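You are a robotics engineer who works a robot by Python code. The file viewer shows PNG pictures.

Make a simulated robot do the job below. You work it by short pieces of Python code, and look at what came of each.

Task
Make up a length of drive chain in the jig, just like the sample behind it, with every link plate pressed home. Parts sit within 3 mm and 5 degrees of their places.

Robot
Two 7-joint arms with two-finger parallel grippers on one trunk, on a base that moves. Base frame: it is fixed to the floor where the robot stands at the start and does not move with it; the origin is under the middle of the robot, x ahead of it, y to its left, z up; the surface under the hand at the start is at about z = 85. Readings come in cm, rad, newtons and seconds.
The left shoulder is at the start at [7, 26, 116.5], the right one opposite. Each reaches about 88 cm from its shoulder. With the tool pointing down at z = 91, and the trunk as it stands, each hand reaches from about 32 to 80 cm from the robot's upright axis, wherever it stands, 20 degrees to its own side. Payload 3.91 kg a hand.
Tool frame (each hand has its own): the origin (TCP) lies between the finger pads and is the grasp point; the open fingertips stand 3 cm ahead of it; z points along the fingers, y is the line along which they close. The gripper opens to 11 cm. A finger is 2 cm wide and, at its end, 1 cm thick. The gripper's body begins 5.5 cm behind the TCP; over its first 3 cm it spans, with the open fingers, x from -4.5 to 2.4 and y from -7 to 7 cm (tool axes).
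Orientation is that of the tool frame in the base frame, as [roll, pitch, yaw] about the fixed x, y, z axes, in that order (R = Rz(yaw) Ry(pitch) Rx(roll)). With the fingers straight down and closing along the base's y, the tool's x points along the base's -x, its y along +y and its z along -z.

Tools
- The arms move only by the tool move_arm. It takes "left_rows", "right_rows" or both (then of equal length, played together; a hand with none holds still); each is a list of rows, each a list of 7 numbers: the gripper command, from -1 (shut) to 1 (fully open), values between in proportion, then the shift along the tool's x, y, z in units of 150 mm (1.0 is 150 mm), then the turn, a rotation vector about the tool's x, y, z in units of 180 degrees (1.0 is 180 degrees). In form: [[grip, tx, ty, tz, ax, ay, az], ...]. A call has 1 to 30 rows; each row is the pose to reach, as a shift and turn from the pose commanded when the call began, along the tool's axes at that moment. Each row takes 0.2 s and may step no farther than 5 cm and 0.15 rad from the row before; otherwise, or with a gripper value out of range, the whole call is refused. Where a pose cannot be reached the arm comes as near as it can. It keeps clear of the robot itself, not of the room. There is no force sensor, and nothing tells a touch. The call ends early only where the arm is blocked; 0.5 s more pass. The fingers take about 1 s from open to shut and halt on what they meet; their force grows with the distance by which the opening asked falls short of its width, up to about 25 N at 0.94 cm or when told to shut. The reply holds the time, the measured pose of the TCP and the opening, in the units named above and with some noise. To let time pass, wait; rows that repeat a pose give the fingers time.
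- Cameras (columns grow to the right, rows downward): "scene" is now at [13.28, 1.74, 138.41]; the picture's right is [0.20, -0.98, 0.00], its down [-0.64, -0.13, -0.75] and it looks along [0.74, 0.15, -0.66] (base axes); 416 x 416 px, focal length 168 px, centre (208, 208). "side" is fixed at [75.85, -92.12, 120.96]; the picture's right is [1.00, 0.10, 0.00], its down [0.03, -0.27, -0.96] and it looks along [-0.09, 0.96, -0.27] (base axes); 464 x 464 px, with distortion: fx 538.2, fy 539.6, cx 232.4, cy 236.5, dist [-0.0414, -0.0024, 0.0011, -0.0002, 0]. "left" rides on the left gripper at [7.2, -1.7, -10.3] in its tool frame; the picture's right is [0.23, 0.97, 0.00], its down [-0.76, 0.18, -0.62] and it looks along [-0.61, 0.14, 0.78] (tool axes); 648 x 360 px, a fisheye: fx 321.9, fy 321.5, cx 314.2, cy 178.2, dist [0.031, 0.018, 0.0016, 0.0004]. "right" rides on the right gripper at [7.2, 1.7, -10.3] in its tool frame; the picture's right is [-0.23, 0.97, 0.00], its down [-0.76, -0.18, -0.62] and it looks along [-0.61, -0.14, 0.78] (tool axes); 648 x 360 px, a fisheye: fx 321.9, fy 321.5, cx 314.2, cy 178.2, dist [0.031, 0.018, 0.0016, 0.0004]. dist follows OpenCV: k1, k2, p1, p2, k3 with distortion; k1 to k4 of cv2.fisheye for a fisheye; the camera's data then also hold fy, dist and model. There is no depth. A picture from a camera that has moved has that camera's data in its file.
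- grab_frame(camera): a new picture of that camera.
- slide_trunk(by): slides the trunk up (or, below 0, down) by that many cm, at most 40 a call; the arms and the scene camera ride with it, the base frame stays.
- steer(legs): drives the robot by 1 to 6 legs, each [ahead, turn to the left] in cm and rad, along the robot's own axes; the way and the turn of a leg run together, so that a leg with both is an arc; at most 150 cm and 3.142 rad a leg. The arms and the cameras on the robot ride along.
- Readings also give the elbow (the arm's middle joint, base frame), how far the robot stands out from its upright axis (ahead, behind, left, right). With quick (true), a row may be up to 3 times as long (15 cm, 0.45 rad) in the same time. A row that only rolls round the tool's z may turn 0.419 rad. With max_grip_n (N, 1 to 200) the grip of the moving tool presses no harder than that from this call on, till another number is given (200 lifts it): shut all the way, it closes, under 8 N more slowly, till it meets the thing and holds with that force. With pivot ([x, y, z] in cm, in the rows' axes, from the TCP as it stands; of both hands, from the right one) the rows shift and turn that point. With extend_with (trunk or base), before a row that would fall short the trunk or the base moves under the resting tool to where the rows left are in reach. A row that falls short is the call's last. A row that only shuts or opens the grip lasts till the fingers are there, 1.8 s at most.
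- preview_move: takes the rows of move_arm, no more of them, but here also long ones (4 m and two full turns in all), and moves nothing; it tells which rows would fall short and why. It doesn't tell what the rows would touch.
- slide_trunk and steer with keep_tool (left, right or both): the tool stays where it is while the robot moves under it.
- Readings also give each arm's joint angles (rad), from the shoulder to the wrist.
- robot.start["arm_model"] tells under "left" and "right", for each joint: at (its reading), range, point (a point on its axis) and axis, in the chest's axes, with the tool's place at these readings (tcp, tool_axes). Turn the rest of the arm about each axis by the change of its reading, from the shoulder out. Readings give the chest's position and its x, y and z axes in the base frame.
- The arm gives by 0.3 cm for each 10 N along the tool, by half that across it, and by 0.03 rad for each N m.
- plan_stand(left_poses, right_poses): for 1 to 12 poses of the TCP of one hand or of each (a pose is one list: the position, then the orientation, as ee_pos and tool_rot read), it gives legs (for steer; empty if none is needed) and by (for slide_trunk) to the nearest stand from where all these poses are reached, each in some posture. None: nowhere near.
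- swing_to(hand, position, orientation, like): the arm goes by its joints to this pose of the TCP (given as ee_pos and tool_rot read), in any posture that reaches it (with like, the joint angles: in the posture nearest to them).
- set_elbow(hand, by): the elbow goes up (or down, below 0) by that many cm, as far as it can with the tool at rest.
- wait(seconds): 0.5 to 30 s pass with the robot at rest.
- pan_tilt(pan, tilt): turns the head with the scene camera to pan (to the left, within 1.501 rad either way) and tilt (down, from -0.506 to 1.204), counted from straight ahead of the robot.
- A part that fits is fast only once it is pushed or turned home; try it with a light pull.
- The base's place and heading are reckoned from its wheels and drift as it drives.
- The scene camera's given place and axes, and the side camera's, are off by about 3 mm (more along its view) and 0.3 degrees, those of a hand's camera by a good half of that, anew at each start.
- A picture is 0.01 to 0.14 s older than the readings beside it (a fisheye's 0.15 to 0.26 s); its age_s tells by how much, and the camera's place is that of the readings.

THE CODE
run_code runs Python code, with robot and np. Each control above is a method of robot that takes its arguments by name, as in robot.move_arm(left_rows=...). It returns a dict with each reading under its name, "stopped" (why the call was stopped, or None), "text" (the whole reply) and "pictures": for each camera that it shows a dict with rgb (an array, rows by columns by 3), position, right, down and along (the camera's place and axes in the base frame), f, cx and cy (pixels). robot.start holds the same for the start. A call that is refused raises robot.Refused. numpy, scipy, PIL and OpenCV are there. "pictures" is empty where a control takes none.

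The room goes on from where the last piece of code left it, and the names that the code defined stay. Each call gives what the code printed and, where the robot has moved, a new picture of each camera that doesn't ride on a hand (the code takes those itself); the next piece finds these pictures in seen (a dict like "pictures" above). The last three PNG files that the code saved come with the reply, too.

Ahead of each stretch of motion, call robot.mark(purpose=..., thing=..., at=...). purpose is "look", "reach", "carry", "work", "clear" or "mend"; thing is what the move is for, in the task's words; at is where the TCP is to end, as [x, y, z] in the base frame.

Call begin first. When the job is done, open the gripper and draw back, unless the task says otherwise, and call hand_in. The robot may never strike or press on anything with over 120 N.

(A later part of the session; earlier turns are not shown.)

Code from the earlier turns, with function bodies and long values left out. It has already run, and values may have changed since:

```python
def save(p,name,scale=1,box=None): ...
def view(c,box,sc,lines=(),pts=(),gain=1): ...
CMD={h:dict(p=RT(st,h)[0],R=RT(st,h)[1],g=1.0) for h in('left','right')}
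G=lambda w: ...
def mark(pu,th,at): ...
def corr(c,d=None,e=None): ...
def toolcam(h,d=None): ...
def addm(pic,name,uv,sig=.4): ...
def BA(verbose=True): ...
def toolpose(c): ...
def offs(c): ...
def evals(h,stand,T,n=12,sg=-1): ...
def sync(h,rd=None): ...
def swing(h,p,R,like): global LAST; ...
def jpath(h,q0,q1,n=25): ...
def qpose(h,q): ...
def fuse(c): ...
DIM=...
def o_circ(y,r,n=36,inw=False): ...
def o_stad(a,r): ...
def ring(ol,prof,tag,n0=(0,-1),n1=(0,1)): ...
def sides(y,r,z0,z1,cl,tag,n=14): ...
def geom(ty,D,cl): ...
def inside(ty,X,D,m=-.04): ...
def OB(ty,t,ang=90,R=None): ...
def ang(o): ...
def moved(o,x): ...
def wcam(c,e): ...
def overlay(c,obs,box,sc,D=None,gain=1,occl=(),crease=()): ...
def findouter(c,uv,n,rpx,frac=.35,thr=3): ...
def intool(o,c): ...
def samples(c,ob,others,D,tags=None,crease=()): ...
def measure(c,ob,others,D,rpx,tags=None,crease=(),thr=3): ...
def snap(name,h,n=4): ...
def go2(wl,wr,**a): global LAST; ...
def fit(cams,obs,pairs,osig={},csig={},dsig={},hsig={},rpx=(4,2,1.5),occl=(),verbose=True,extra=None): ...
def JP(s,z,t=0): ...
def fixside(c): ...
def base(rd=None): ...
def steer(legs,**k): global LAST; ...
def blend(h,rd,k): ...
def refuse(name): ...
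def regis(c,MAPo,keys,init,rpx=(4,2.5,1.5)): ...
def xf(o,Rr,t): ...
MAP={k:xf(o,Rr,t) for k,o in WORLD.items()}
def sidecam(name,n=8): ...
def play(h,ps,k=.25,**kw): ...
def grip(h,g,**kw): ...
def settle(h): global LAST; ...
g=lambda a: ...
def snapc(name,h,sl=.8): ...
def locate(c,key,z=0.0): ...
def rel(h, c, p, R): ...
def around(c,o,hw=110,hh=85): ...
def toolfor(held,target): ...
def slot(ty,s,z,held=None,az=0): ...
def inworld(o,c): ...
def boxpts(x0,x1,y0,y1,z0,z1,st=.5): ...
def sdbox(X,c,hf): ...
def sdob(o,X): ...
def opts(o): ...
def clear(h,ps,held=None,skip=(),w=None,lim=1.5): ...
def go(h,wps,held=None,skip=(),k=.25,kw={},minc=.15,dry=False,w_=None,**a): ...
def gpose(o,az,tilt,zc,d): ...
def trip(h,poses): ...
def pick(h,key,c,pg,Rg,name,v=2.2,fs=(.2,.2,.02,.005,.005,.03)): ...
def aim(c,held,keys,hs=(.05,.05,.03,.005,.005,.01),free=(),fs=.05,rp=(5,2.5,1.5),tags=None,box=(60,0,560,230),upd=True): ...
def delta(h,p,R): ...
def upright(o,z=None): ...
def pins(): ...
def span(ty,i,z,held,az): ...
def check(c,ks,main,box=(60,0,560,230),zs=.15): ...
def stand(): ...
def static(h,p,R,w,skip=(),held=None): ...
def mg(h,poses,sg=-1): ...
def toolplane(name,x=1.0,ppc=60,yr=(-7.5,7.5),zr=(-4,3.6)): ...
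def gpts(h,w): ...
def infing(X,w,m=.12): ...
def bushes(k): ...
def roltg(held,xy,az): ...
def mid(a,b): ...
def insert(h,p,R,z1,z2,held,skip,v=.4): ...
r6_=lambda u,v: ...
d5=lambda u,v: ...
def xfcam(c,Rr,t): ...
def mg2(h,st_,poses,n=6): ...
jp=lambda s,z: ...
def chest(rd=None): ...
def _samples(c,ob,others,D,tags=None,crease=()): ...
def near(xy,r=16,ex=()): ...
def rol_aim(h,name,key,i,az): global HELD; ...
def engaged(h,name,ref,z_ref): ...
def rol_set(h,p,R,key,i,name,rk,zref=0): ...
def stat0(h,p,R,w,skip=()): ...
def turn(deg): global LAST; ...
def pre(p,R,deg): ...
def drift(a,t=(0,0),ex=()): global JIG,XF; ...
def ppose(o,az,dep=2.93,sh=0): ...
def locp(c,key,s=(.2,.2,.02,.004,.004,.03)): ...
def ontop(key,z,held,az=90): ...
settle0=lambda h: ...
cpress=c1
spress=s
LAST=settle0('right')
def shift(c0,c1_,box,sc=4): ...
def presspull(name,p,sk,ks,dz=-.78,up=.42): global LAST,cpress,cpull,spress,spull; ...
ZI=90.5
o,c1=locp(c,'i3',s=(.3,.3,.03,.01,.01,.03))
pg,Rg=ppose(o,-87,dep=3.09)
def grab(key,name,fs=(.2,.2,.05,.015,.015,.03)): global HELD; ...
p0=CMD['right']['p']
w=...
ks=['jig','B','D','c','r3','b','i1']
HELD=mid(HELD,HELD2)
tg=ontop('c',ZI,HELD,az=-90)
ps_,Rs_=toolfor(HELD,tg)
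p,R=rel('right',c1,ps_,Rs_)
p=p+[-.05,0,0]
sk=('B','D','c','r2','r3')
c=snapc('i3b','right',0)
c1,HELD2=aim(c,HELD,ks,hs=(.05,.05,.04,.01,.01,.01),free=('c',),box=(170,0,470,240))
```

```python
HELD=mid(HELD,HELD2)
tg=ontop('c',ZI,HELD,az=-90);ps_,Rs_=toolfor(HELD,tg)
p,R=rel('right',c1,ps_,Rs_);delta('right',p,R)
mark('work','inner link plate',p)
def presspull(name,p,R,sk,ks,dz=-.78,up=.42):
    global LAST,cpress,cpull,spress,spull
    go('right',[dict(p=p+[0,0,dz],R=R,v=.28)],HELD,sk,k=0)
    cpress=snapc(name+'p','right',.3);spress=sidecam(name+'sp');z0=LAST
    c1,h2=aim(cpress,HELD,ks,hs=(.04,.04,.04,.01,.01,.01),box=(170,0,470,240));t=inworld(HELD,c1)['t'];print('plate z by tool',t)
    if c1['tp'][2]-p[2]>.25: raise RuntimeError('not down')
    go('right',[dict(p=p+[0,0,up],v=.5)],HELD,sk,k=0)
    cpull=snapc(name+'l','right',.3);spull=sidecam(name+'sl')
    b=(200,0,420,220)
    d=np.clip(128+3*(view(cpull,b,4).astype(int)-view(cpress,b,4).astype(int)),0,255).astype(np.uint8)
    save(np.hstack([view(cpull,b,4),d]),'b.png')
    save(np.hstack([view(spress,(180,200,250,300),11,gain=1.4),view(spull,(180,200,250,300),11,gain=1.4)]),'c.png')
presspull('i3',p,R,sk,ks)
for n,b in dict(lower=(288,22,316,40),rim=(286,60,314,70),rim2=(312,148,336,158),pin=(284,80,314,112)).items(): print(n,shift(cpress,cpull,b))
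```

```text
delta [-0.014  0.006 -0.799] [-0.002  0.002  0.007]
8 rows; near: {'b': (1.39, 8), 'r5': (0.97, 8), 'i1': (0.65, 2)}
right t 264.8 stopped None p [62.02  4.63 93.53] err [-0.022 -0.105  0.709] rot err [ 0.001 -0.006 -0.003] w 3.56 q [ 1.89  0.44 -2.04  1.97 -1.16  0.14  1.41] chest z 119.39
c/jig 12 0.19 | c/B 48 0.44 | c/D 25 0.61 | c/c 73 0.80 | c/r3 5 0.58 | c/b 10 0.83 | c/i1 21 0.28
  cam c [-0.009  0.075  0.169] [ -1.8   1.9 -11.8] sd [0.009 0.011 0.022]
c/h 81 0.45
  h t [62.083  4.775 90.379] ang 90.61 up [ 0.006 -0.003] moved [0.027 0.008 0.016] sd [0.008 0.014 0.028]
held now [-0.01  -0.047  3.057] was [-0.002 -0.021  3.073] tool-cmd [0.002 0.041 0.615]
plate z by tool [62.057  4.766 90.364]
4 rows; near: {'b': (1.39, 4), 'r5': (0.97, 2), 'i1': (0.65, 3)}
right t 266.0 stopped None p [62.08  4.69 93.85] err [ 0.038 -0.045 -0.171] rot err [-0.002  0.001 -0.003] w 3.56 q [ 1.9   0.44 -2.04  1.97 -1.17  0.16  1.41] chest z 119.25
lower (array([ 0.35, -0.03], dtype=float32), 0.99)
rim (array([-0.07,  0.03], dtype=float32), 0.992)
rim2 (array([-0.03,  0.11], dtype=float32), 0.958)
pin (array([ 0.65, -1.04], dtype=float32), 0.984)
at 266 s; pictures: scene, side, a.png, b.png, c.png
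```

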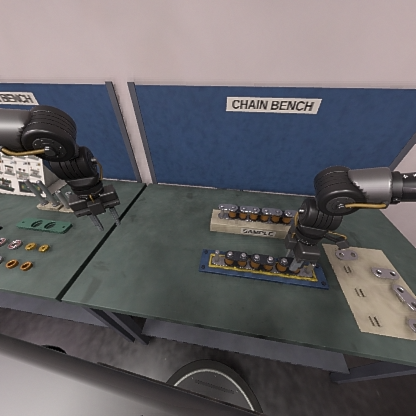

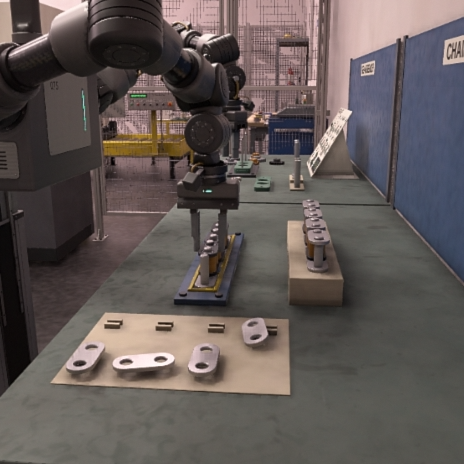

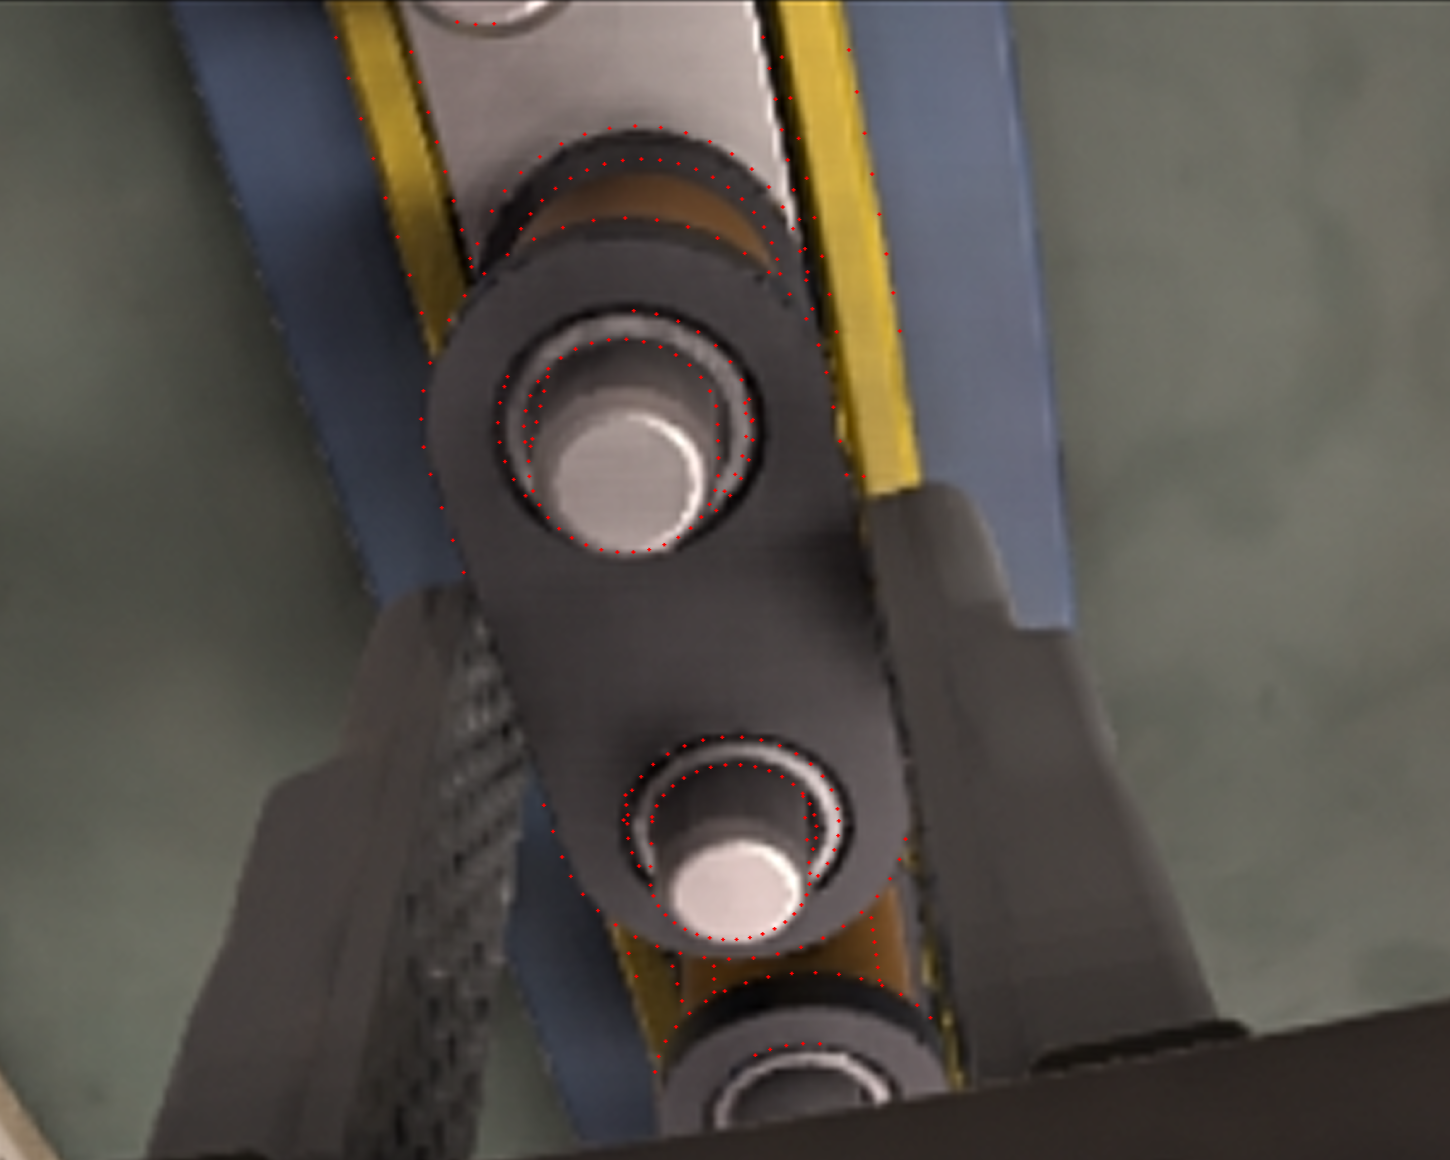

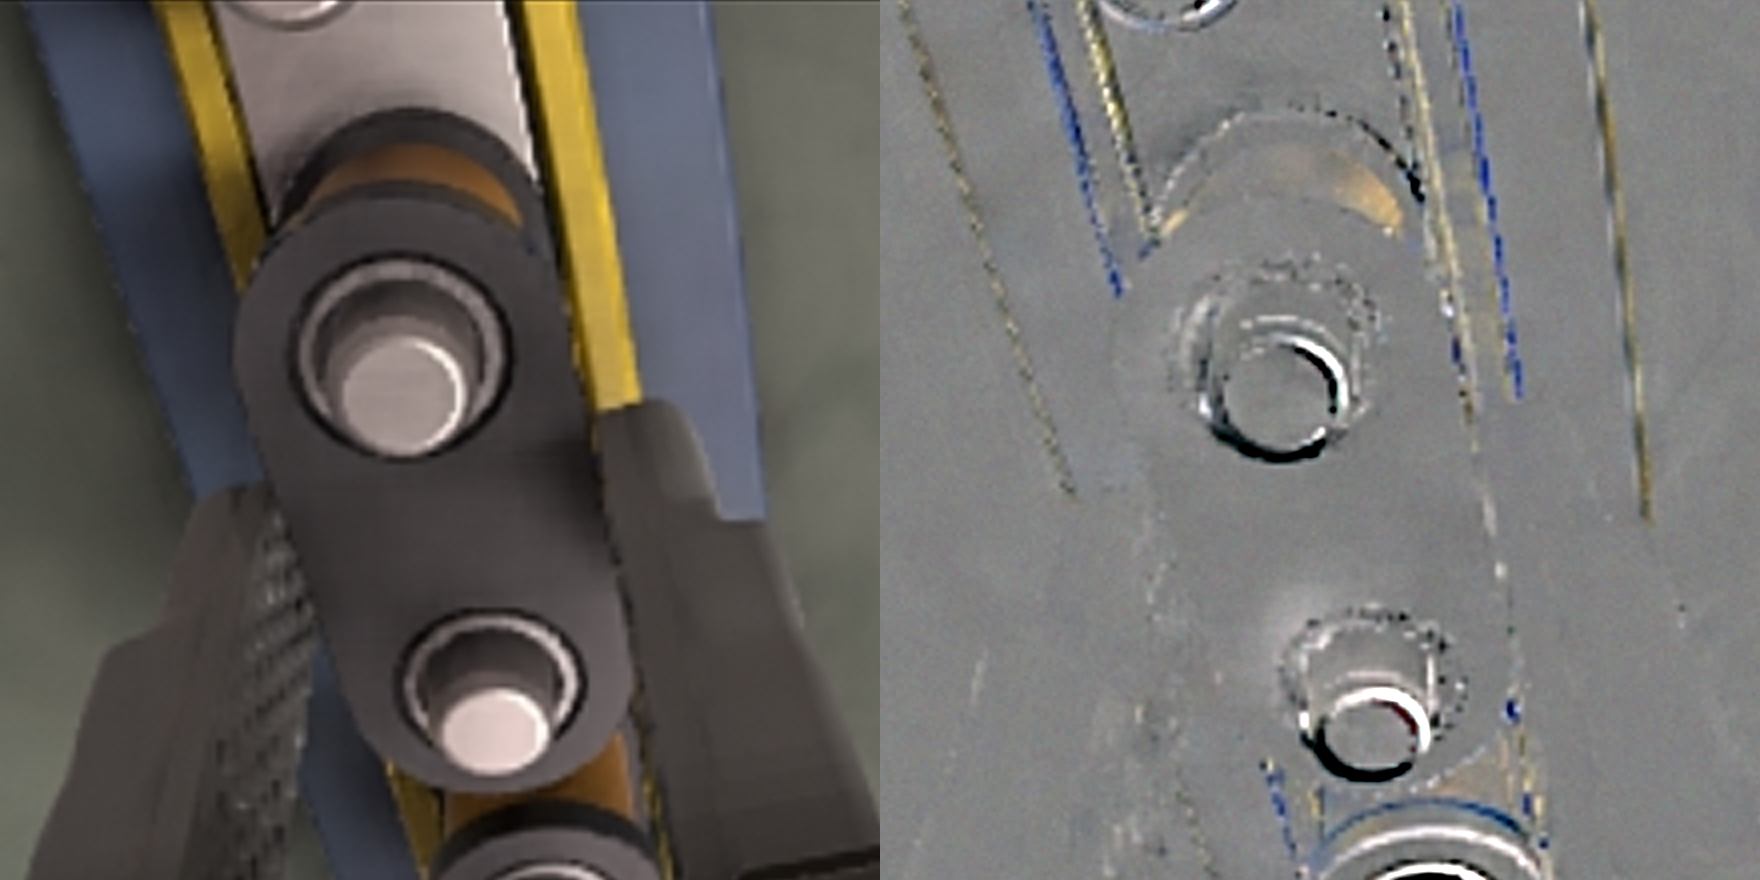

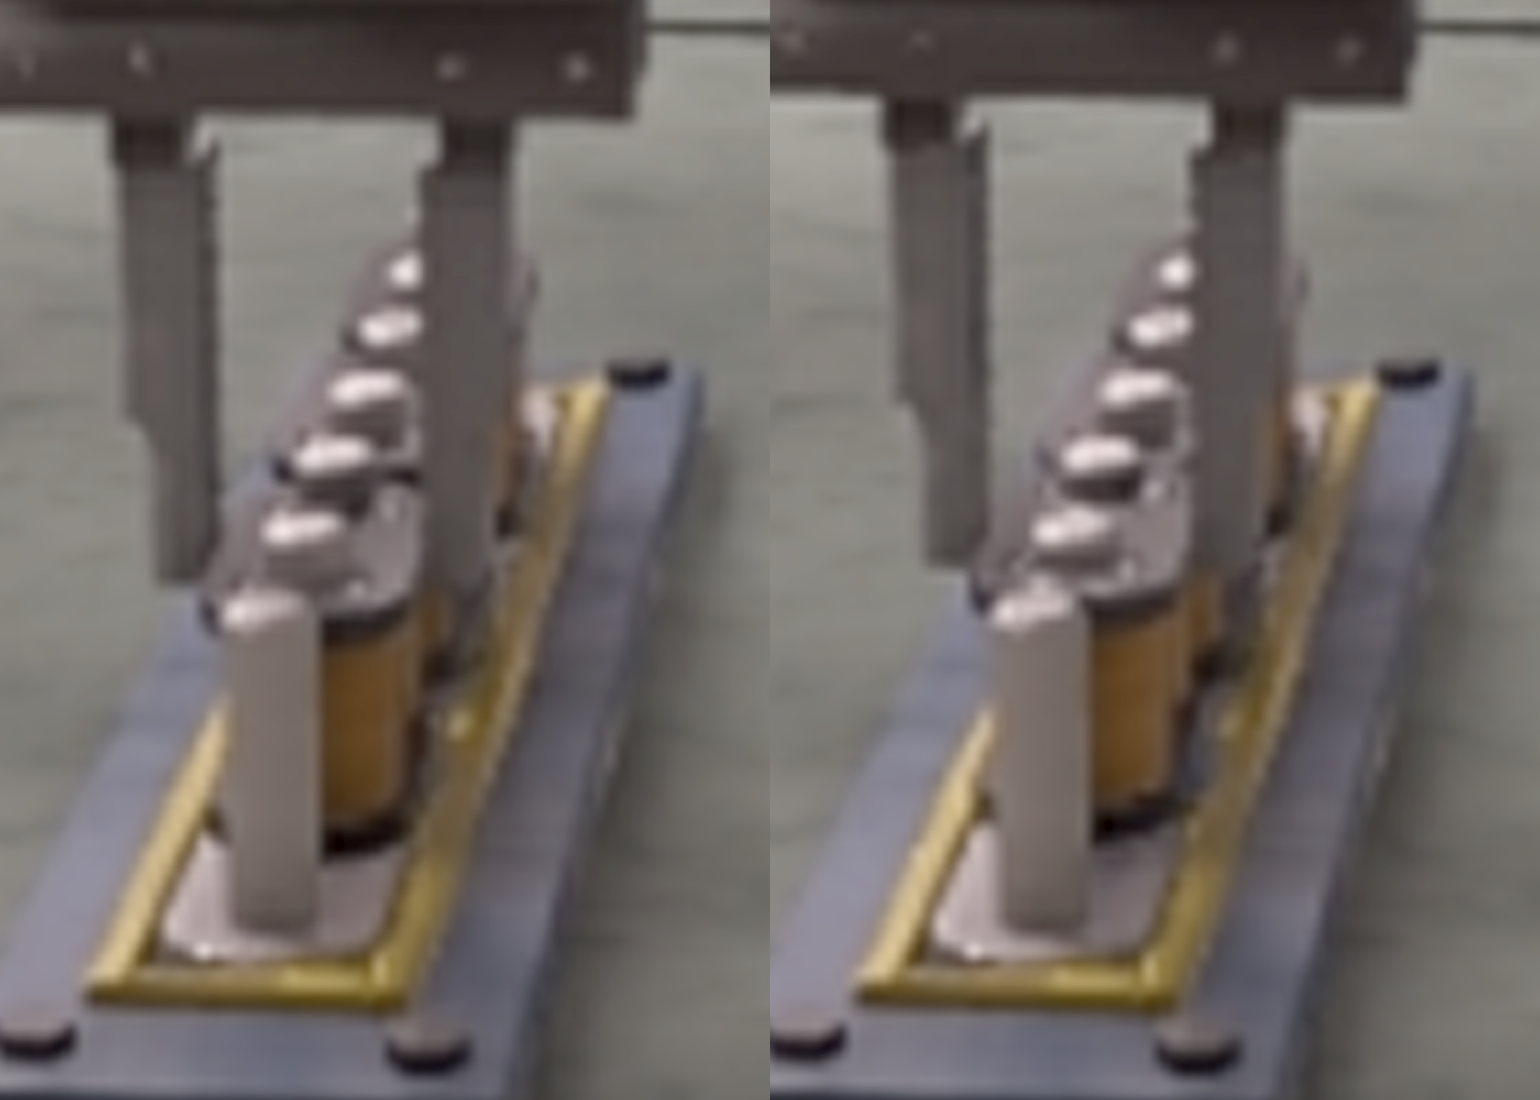

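```python
print(DIM)
mark('clear','inner link plate',p+[0,0,3.2])
go('right',[dict(p=p+[0,0,-.15],v=.6)],HELD,sk,k=0)
grip('right',G(4.6))
MAP['i3']=ontop('c',ZI,HELD)
for k in('o1','o2','o3','o4'): MAP[k]['t']=MAP[k]['t']+[.1,.22,0]
o=MAP['o3'];pg,Rg=ppose(o,-89,dep=2.95)
mark('reach','outer link plate',pg)
w=[dict(p=p+[0,0,3.2],v=2.5),dict(p=[62.5,-5,99]),dict(p=pg+[-.5,6,7],R=Rg),dict(p=pg+[0,0,4.2]),dict(p=pg+[0,0,2.0],v=1.3)]
go('right',w,skip=('i3',))
settle('right')
c=snapc('o3h','right',0)
o,c1=locp(c,'o3',s=(.3,.3,.03,.015,.015,.03))
save(overlay(c1,[o],around(c,o),6),'a.png')
s=sidecam('s_inner');save(view(s,(160,185,360,320),7,gain=1.4),'b.png')
```

```text
{'pitch': 4.445, 'pw': np.float64(1.8087305845278592), 'pt': 0.56, 'pr': np.float64(0.7690523068322745), 'ph': 5.9, 'pc': 0.15, 'br': np.float64(1.0720114476362321), 'bi': np.float64(0.8406920842190435), 'bh': np.float64(4.318513572450183), 'rr': np.float64(1.4666300380402908), 'ri': np.float64(1.1174385759603567), 'rh': np.float64(2.9848878197707234), 'ho': 0.835, 'hi': 1.11, 'ja': np.float64(2.2635671493669944), 'jw': np.float64(0.349824059528482), 'jd': np.float64(0.3180799476096591), 'jh1': np.float64(0.3690810144273998), 'jh2': np.float64(0.5498131258048224), 'bev': 0.06}
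3 rows; near: {'b': (1.39, 3), 'r5': (0.97, 3), 'i1': (0.65, 1)}
right t 266.7 stopped None p [62.02  4.65 93.62] err [-0.022 -0.085  0.169] rot err [ 0.001 -0.004 -0.002] w 3.56 q [ 1.89  0.44 -2.04  1.97 -1.16  0.14  1.41] chest z 119.27
right t 267.5 stopped None p [62.02  4.63 93.54] err [-0.022 -0.105  0.089] rot err [-0.001  0.004 -0.003] w 4.57 q [ 1.88  0.44 -2.04  1.96 -1.16  0.15  1.41] chest z 119.26
14 rows; near: {'c': (1.44, 1), 'r2': (1.19, 1), 'r3': (1.25, 1), 'o2': (1.48, 14), 'o3': (1.47, 14)}
right t 270.8 stopped None p [ 65.97 -28.56  91.2 ] err [-0.036 -0.031  0.17 ] rot err [-0.     0.003 -0.001] w 4.57 q [ 1.87  0.92 -2.21  1.38 -1.22  0.25  0.38] chest z 119.22
c/o3 139 0.36
  o3 t [ 65.976 -28.582  86.055] ang 90.43 up [0.005 0.008] moved [-0.027 -0.049 -0.025] sd [0.007 0.016 0.028]
  cam c [0.    0.    0.101] [0. 0. 0.] sd [0.    0.    0.041]
at 271 s; pictures: scene, side, a.png, b.png
```

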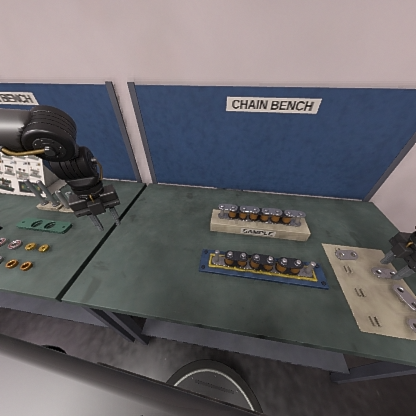

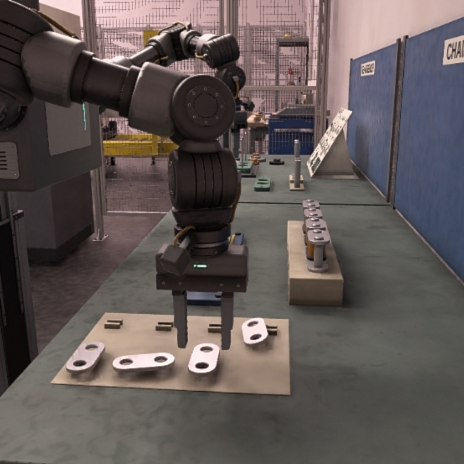

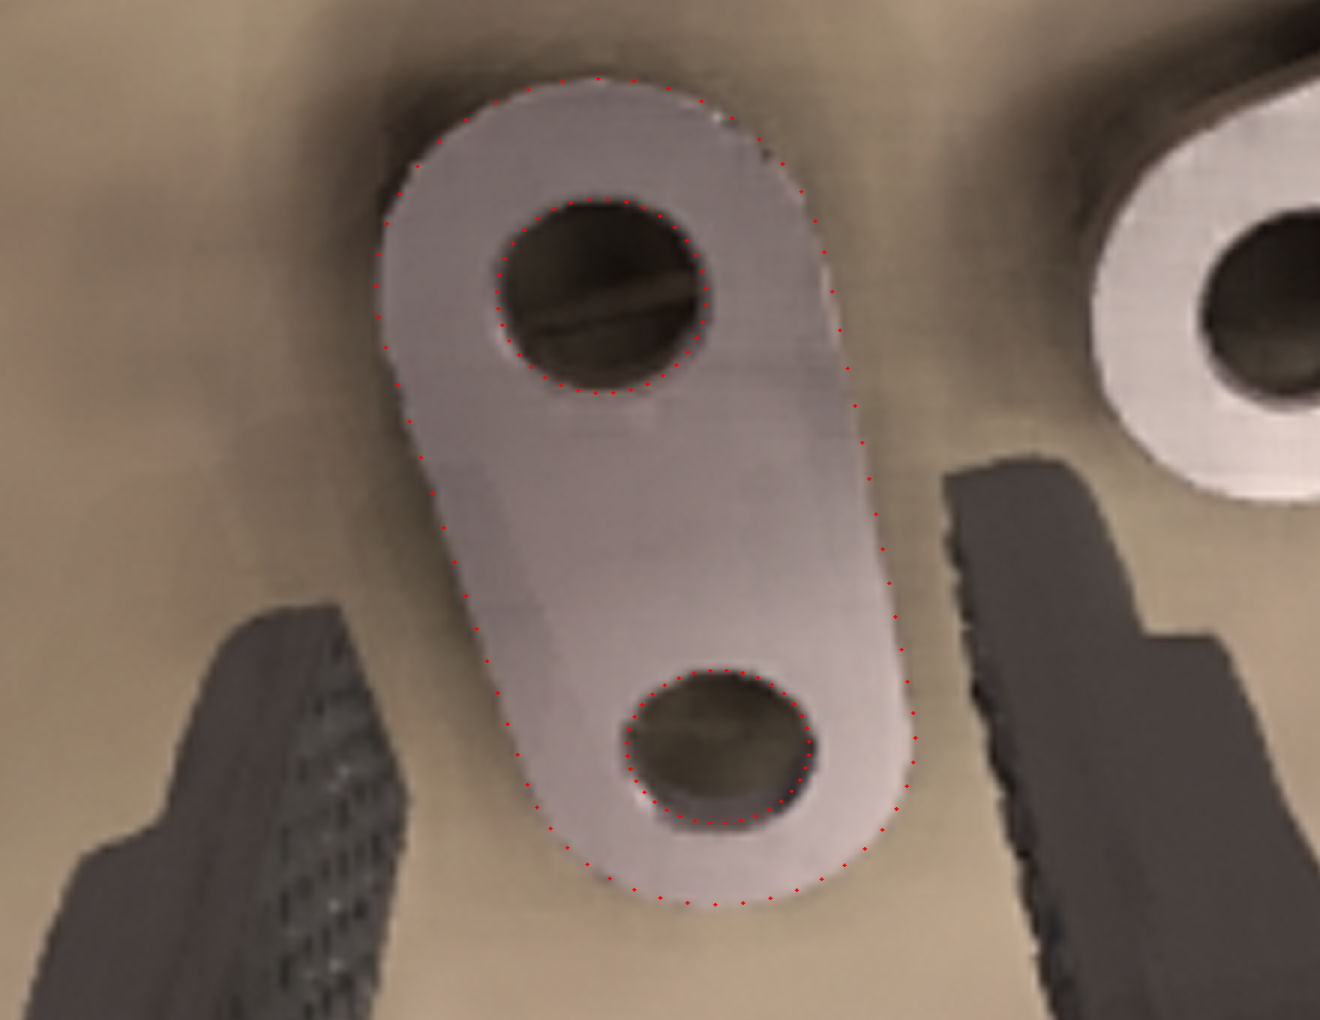

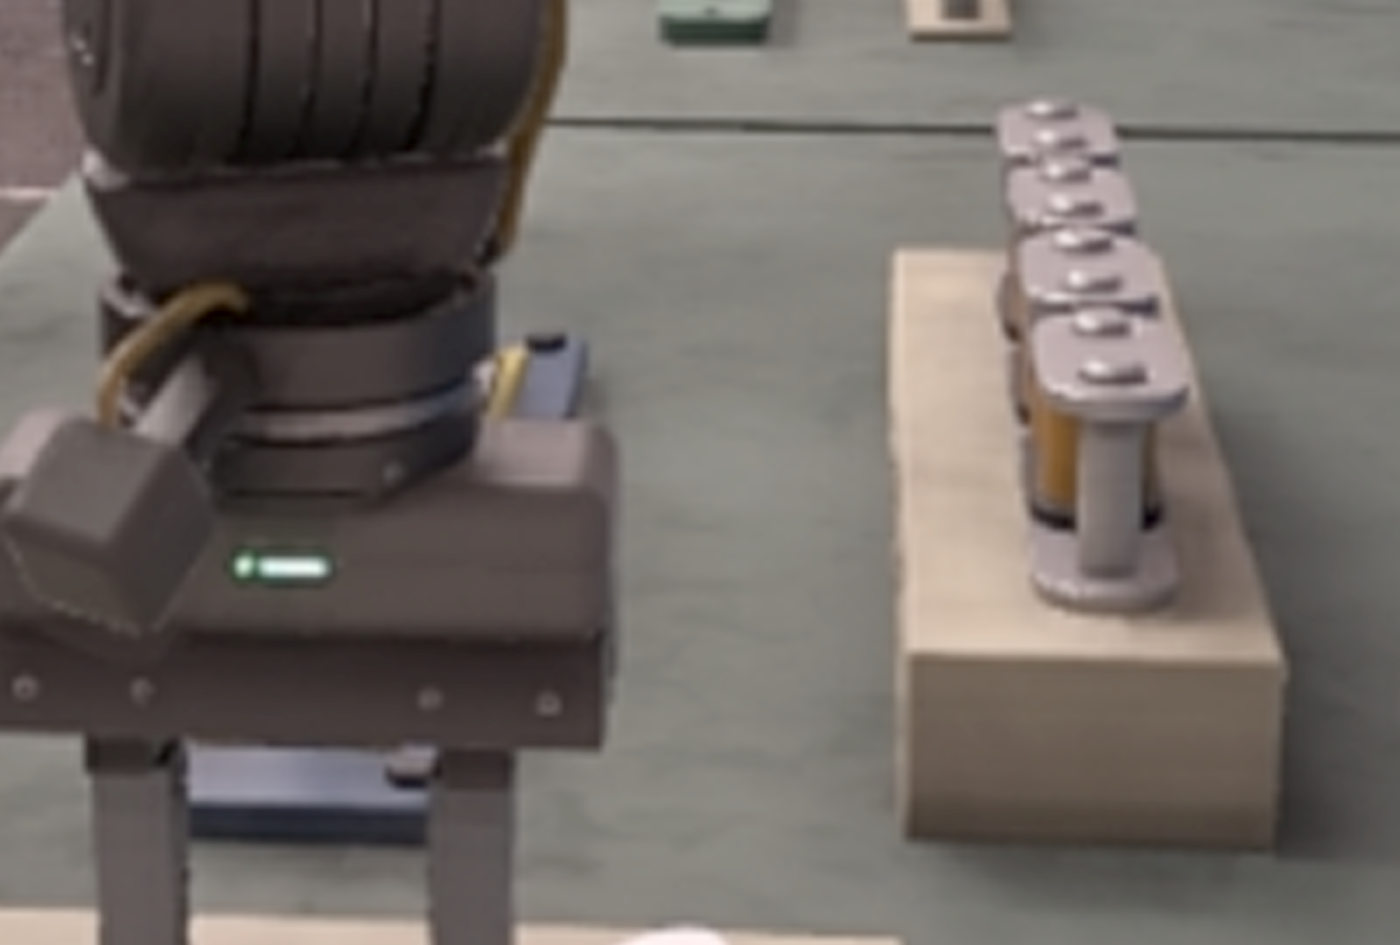

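```python
pg,Rg=ppose(o,-89,dep=2.95)
p,R=rel('right',c1,pg,Rg);delta('right',p,R)
go('right',[dict(p=p-R[:,2]*.9,R=R,v=1.2),dict(p=p,v=.8)],skip=('o3',),minc=.1)
grab('o3','o3g')
```

```text
delta [-0.005 -0.01  -2.231] [-0.008  0.002 -0.007]
4 rows; near: {'o2': (0.46, 3), 'table': (0.84, 4)}
right t 272.4 stopped None p [ 65.97 -28.74  88.72] err [-0.016 -0.186 -0.141] rot err [-0.004 -0.     0.004] w 4.57 q [ 1.82  0.92 -2.21  1.37 -1.17  0.22  0.38] chest z 119.22
right t 273.4 stopped None p [ 65.94 -28.73  88.77] err [-0.042 -0.13  -0.056] rot err [-0.001 -0.003 -0.004] w 3.56 q [ 1.82  0.92 -2.2   1.37 -1.18  0.22  0.39] chest z 119.22
c/o3 120 0.36
  o3 t [ 65.946 -28.62   86.031] ang 90.76 up [0.002 0.003] moved [-0.032 -0.04  -0.024] sd [0.008 0.016 0.039]
  cam c [0.    0.    0.024] [0. 0. 0.] sd [0.    0.    0.039]
held [-0.062  0.011  2.808] [ 0.007 -0.    -1.   ] [-1.     0.007 -0.007]
at 273 s; pictures: scene, side, a.png
```

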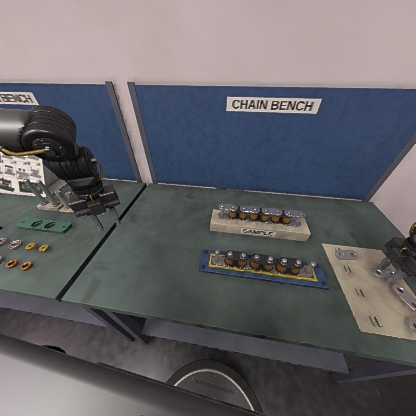

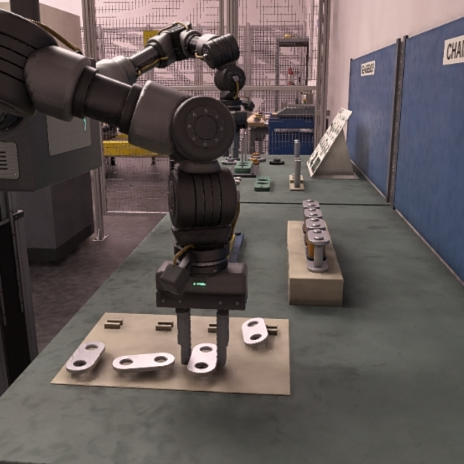

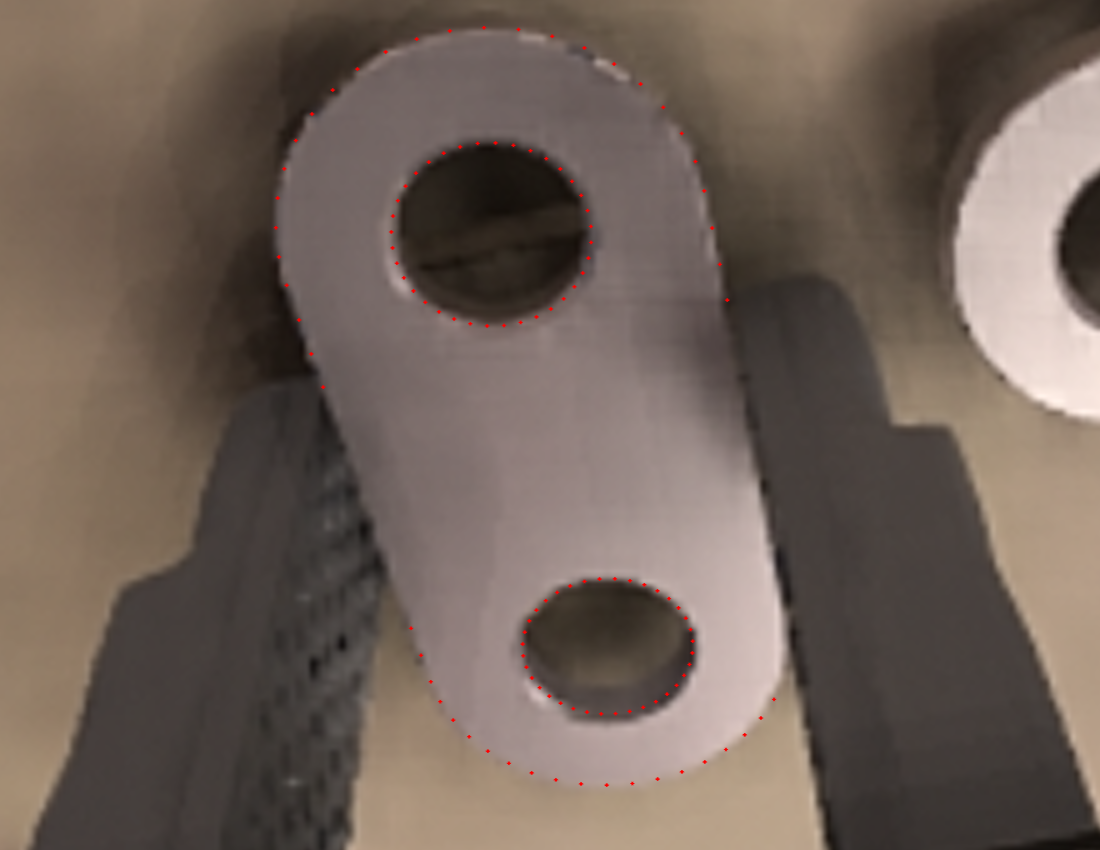

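```python
MAP.pop('o3')
ZO=91.2
tg=ontop('A',ZO,HELD,az=-90);p,R=toolfor(HELD,tg)
mark('carry','outer link plate',p)
p0=CMD['right']['p']
w=[dict(p=p0+[0,0,2.2],v=1.8),dict(p=p0+[-1,8,8.5],R=R),dict(p=[62.2,-4,99.5]),dict(p=p+[0,-6,5.5]),dict(p=p+[0,0,4.4]),dict(p=p+[0,0,2.0],v=.9)]
go('right',w,HELD)
settle('right')
c=snapc('o3a','right',0)
ks=['jig','A','C','a','i2','r1','r4']
c1,HELD2=aim(c,HELD,ks,hs=(.05,.05,.04,.01,.01,.01),free=('A','i2','a'),box=(120,0,520,240))
```

```text
20 rows; near: {'table': (1.11, 1), 'o2': (0.97, 1), 'A': (1.06, 20)}
right t 277.7 stopped None p [61.79 26.92 96.06] err [-0.068  0.15   0.051] rot err [ 0.002 -0.     0.004] w 3.56 q [ 1.9  -0.11 -1.92  1.63 -1.18  0.3   1.68] chest z 119.32
c/jig 12 0.13 | c/A 11 0.19 | c/C 0 -1.00 | c/a 4 0.18 | c/i2 17 0.44 | c/r1 0 -1.00 | c/r4 0 -1.00
  A t [61.818 26.813 86.25 ] ang 90.77 up [0. 0.] moved [-0.03 -0.    0.  ] sd [0.03  0.049 0.   ]
  i2 t [61.935 22.343 90.52 ] ang 91.80 up [0. 0.] moved [0.001 0.    0.   ] sd [0.022 0.05  0.   ]
  a t [61.971 22.344 86.81 ] ang 91.73 up [0. 0.] moved [0.037 0.001 0.   ] sd [0.024 0.05  0.   ]
  cam c [-0.027 -0.012 -0.033] [ 0.1  0.6 -0.1] sd [0.029 0.058 0.068]
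c/h 119 0.39
  h t [61.802 26.957 93.16 ] ang 91.01 up [-0.003 -0.011] moved [ 0.009  0.001 -0.021] sd [0.007 0.014 0.026]
held now [-0.068  0.001  2.829] was [-0.062  0.011  2.808] tool-cmd [-0.034  0.072 -0.029]
at 278 s; pictures: scene, side, a.png
```

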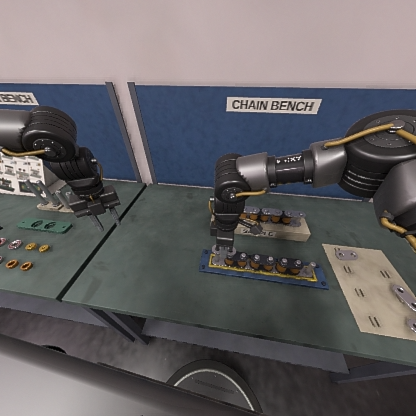

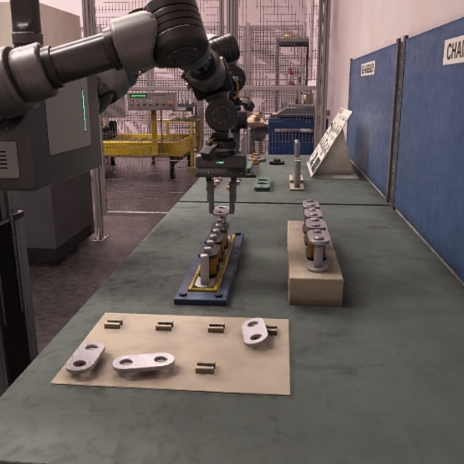

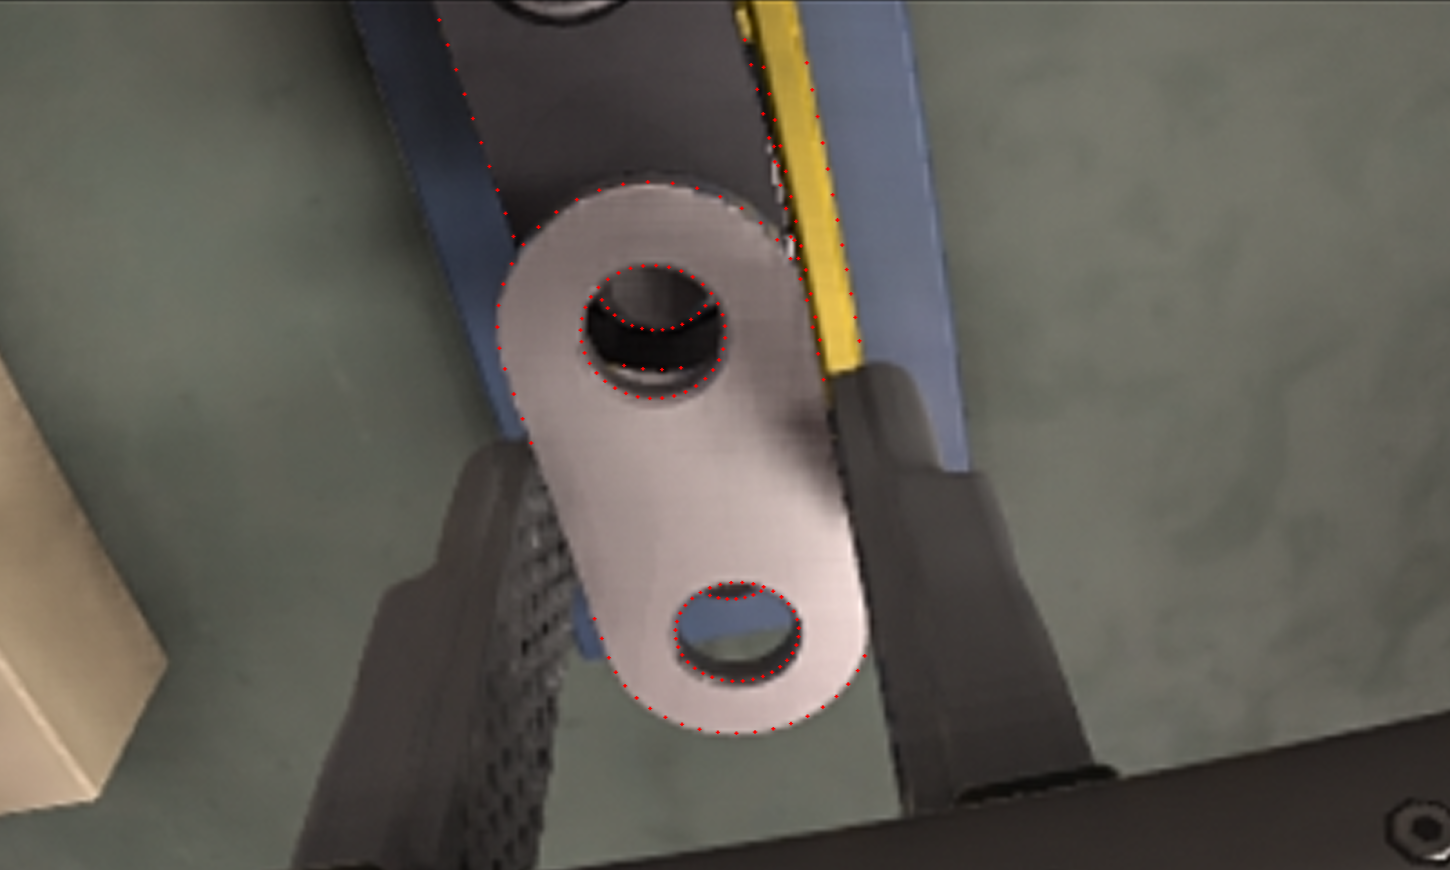

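```python
HELD=mid(HELD,HELD2)
tg=ontop('A',ZO,HELD,az=-90);ps_,Rs_=toolfor(HELD,tg)
p,R=rel('right',c1,ps_,Rs_);delta('right',p,R)
sk=('A','a','i2','r1')
insert('right',p,R,1.8,1.15,HELD,sk,v=.35)
settle('right')
c=snapc('o3b','right',0)
ks=['jig','A','a','i2']
c1,HELD2=aim(c,HELD,ks,hs=(.05,.05,.04,.01,.01,.01),free=('A','i2','a'),box=(170,0,470,240))
```

```text
delta [ 0.024 -0.124 -1.97 ] [-0.006  0.001 -0.004]
4 rows; near: {}
right t 279.3 stopped None p [61.89 26.77 95.21] err [0.029 0.062 0.011] rot err [-0.003 -0.002 -0.002] w 3.56 q [ 1.88 -0.12 -1.92  1.62 -1.18  0.29  1.69] chest z 119.32
c/jig 11 0.03 | c/A 24 0.27 | c/a 12 0.18 | c/i2 27 0.13
  A t [61.847 26.793 86.25 ] ang 90.81 up [0. 0.] moved [ 0.03  -0.019  0.   ] sd [0.021 0.033 0.   ]
  i2 t [61.937 22.34  90.52 ] ang 91.94 up [0. 0.] moved [ 0.003 -0.003  0.   ] sd [0.018 0.031 0.   ]
  a t [61.954 22.37  86.81 ] ang 91.67 up [0. 0.] moved [-0.017  0.026  0.   ] sd [0.03  0.031 0.   ]
  cam c [-0.051 -0.063 -0.069] [ 0.3 -0.3  0.3] sd [0.024 0.033 0.044]
c/h 116 0.37
  h t [61.84  26.741 92.311] ang 90.60 up [-0.002 -0.003] moved [ 0.014  0.017 -0.039] sd [0.007 0.014 0.026]
held now [-0.086 -0.008  2.858] was [-0.065  0.006  2.819] tool-cmd [-0.035 -0.028 -0.037]
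at 280 s; pictures: scene, side, a.png
```

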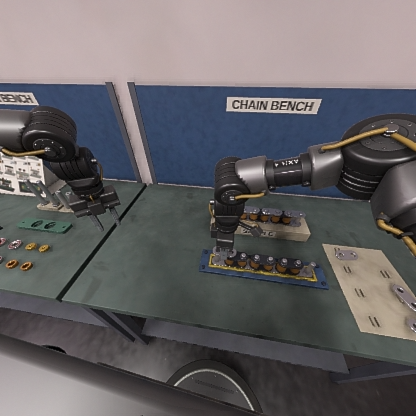

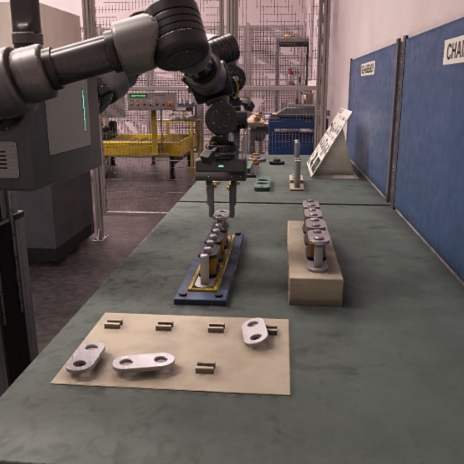

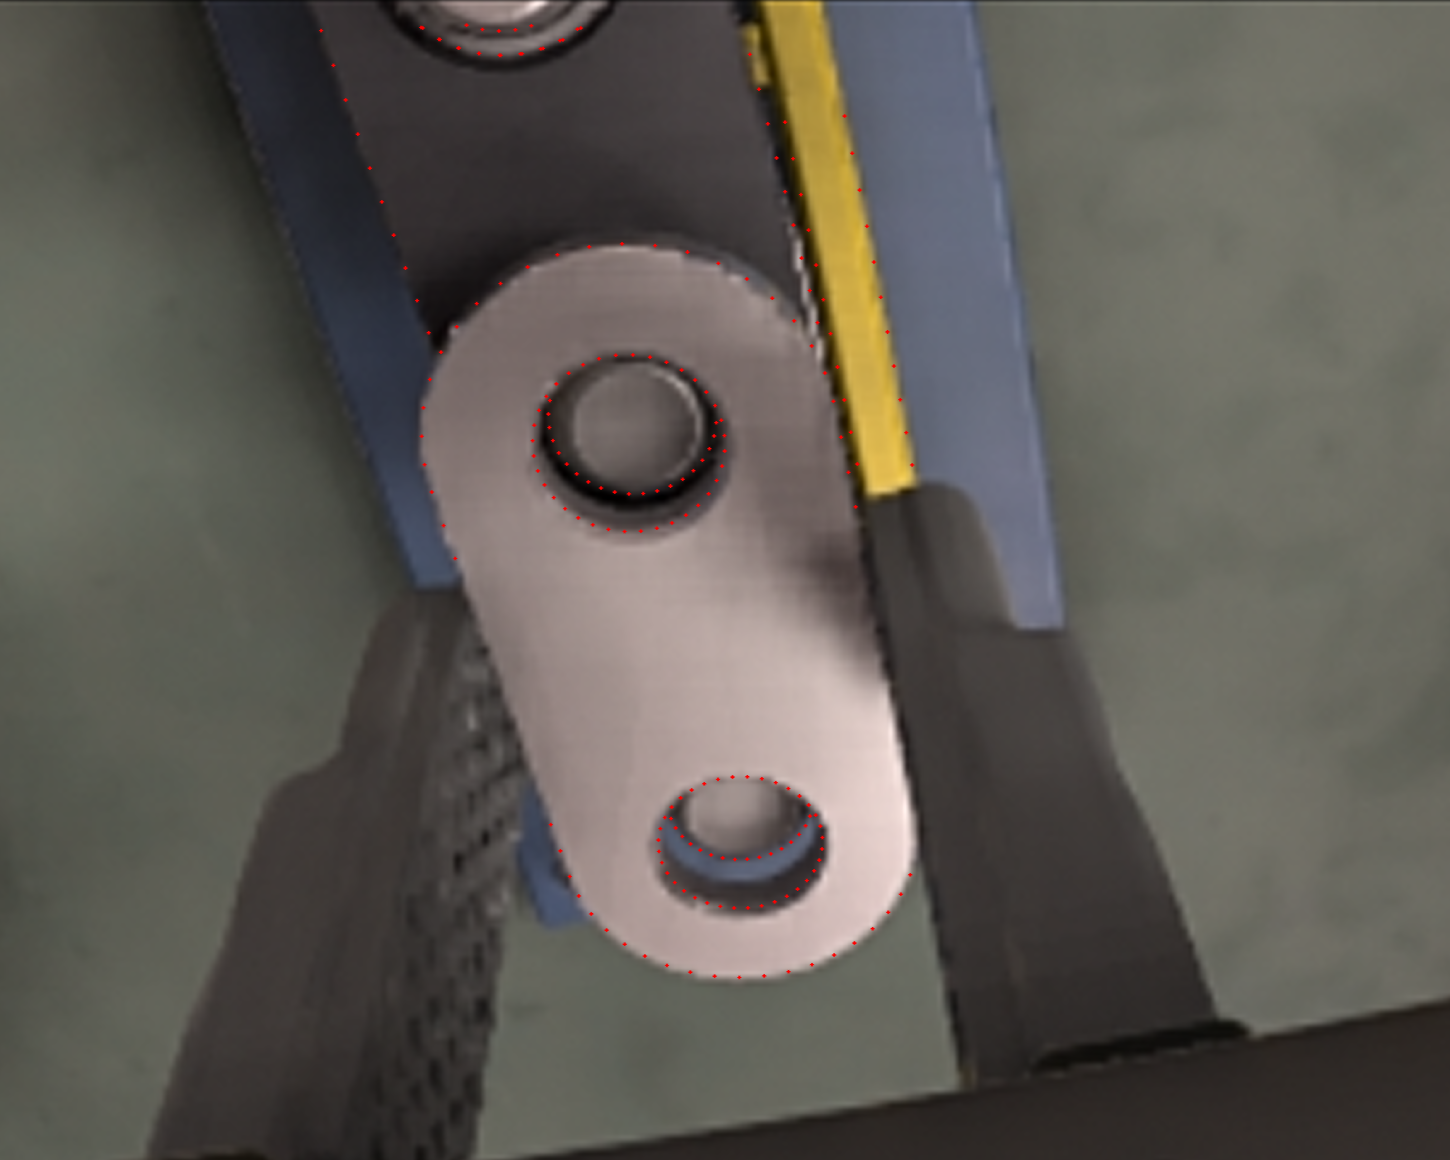

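```python
HELD=mid(HELD,HELD2)
tg=ontop('A',ZO,HELD,az=-90);ps_,Rs_=toolfor(HELD,tg)
p,R=rel('right',c1,ps_,Rs_);delta('right',p,R)
mark('work','outer link plate',p)
presspull('o3',p,R,sk+('r4',),ks,dz=-.85,up=.36)
for n,b in dict(pin=(284,72,316,108),pin2=(310,160,338,192),prev=(255,0,295,18)).items(): print(n,shift(cpress,cpull,b))
```

```text
delta [ 0.02   0.064 -1.131] [-0.     0.002  0.003]
9 rows; near: {}
right t 281.8 stopped None p [61.8  26.79 93.95] err [-0.085  0.004  0.724] rot err [ 0.003 -0.007 -0.005] w 3.56 q [ 1.85 -0.12 -1.94  1.62 -1.17  0.26  1.68] chest z 119.36
c/jig 10 0.22 | c/A 46 0.43 | c/a 16 0.52 | c/i2 27 0.25
  cam c [-0.003  0.006  0.174] [ 1.6  2.3 -0.9] sd [0.01  0.011 0.025]
c/h 90 0.34
  h t [61.863 26.824 91.04 ] ang 90.62 up [-0.001 -0.014] moved [ 0.013 -0.032  0.011] sd [0.008 0.014 0.026]
held now [-0.049 -0.014  2.828] was [-0.075 -0.001  2.838] tool-cmd [-0.035  0.017  0.642]
plate z by tool [61.85  26.851 91.029]
4 rows; near: {}
right t 283.1 stopped None p [61.96 26.76 94.23] err [ 0.075 -0.026 -0.206] rot err [ 0.002 -0.002 -0.007] w 3.56 q [ 1.86 -0.12 -1.93  1.62 -1.18  0.27  1.68] chest z 119.37
pin (array([ 0.  , -0.35], dtype=float32), 0.98)
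pin2 (array([-0.  ,  0.16], dtype=float32), 0.996)
prev (array([1.75, 0.09], dtype=float32), 0.967)
at 283 s; pictures: scene, side, a.png, b.png, c.png
```

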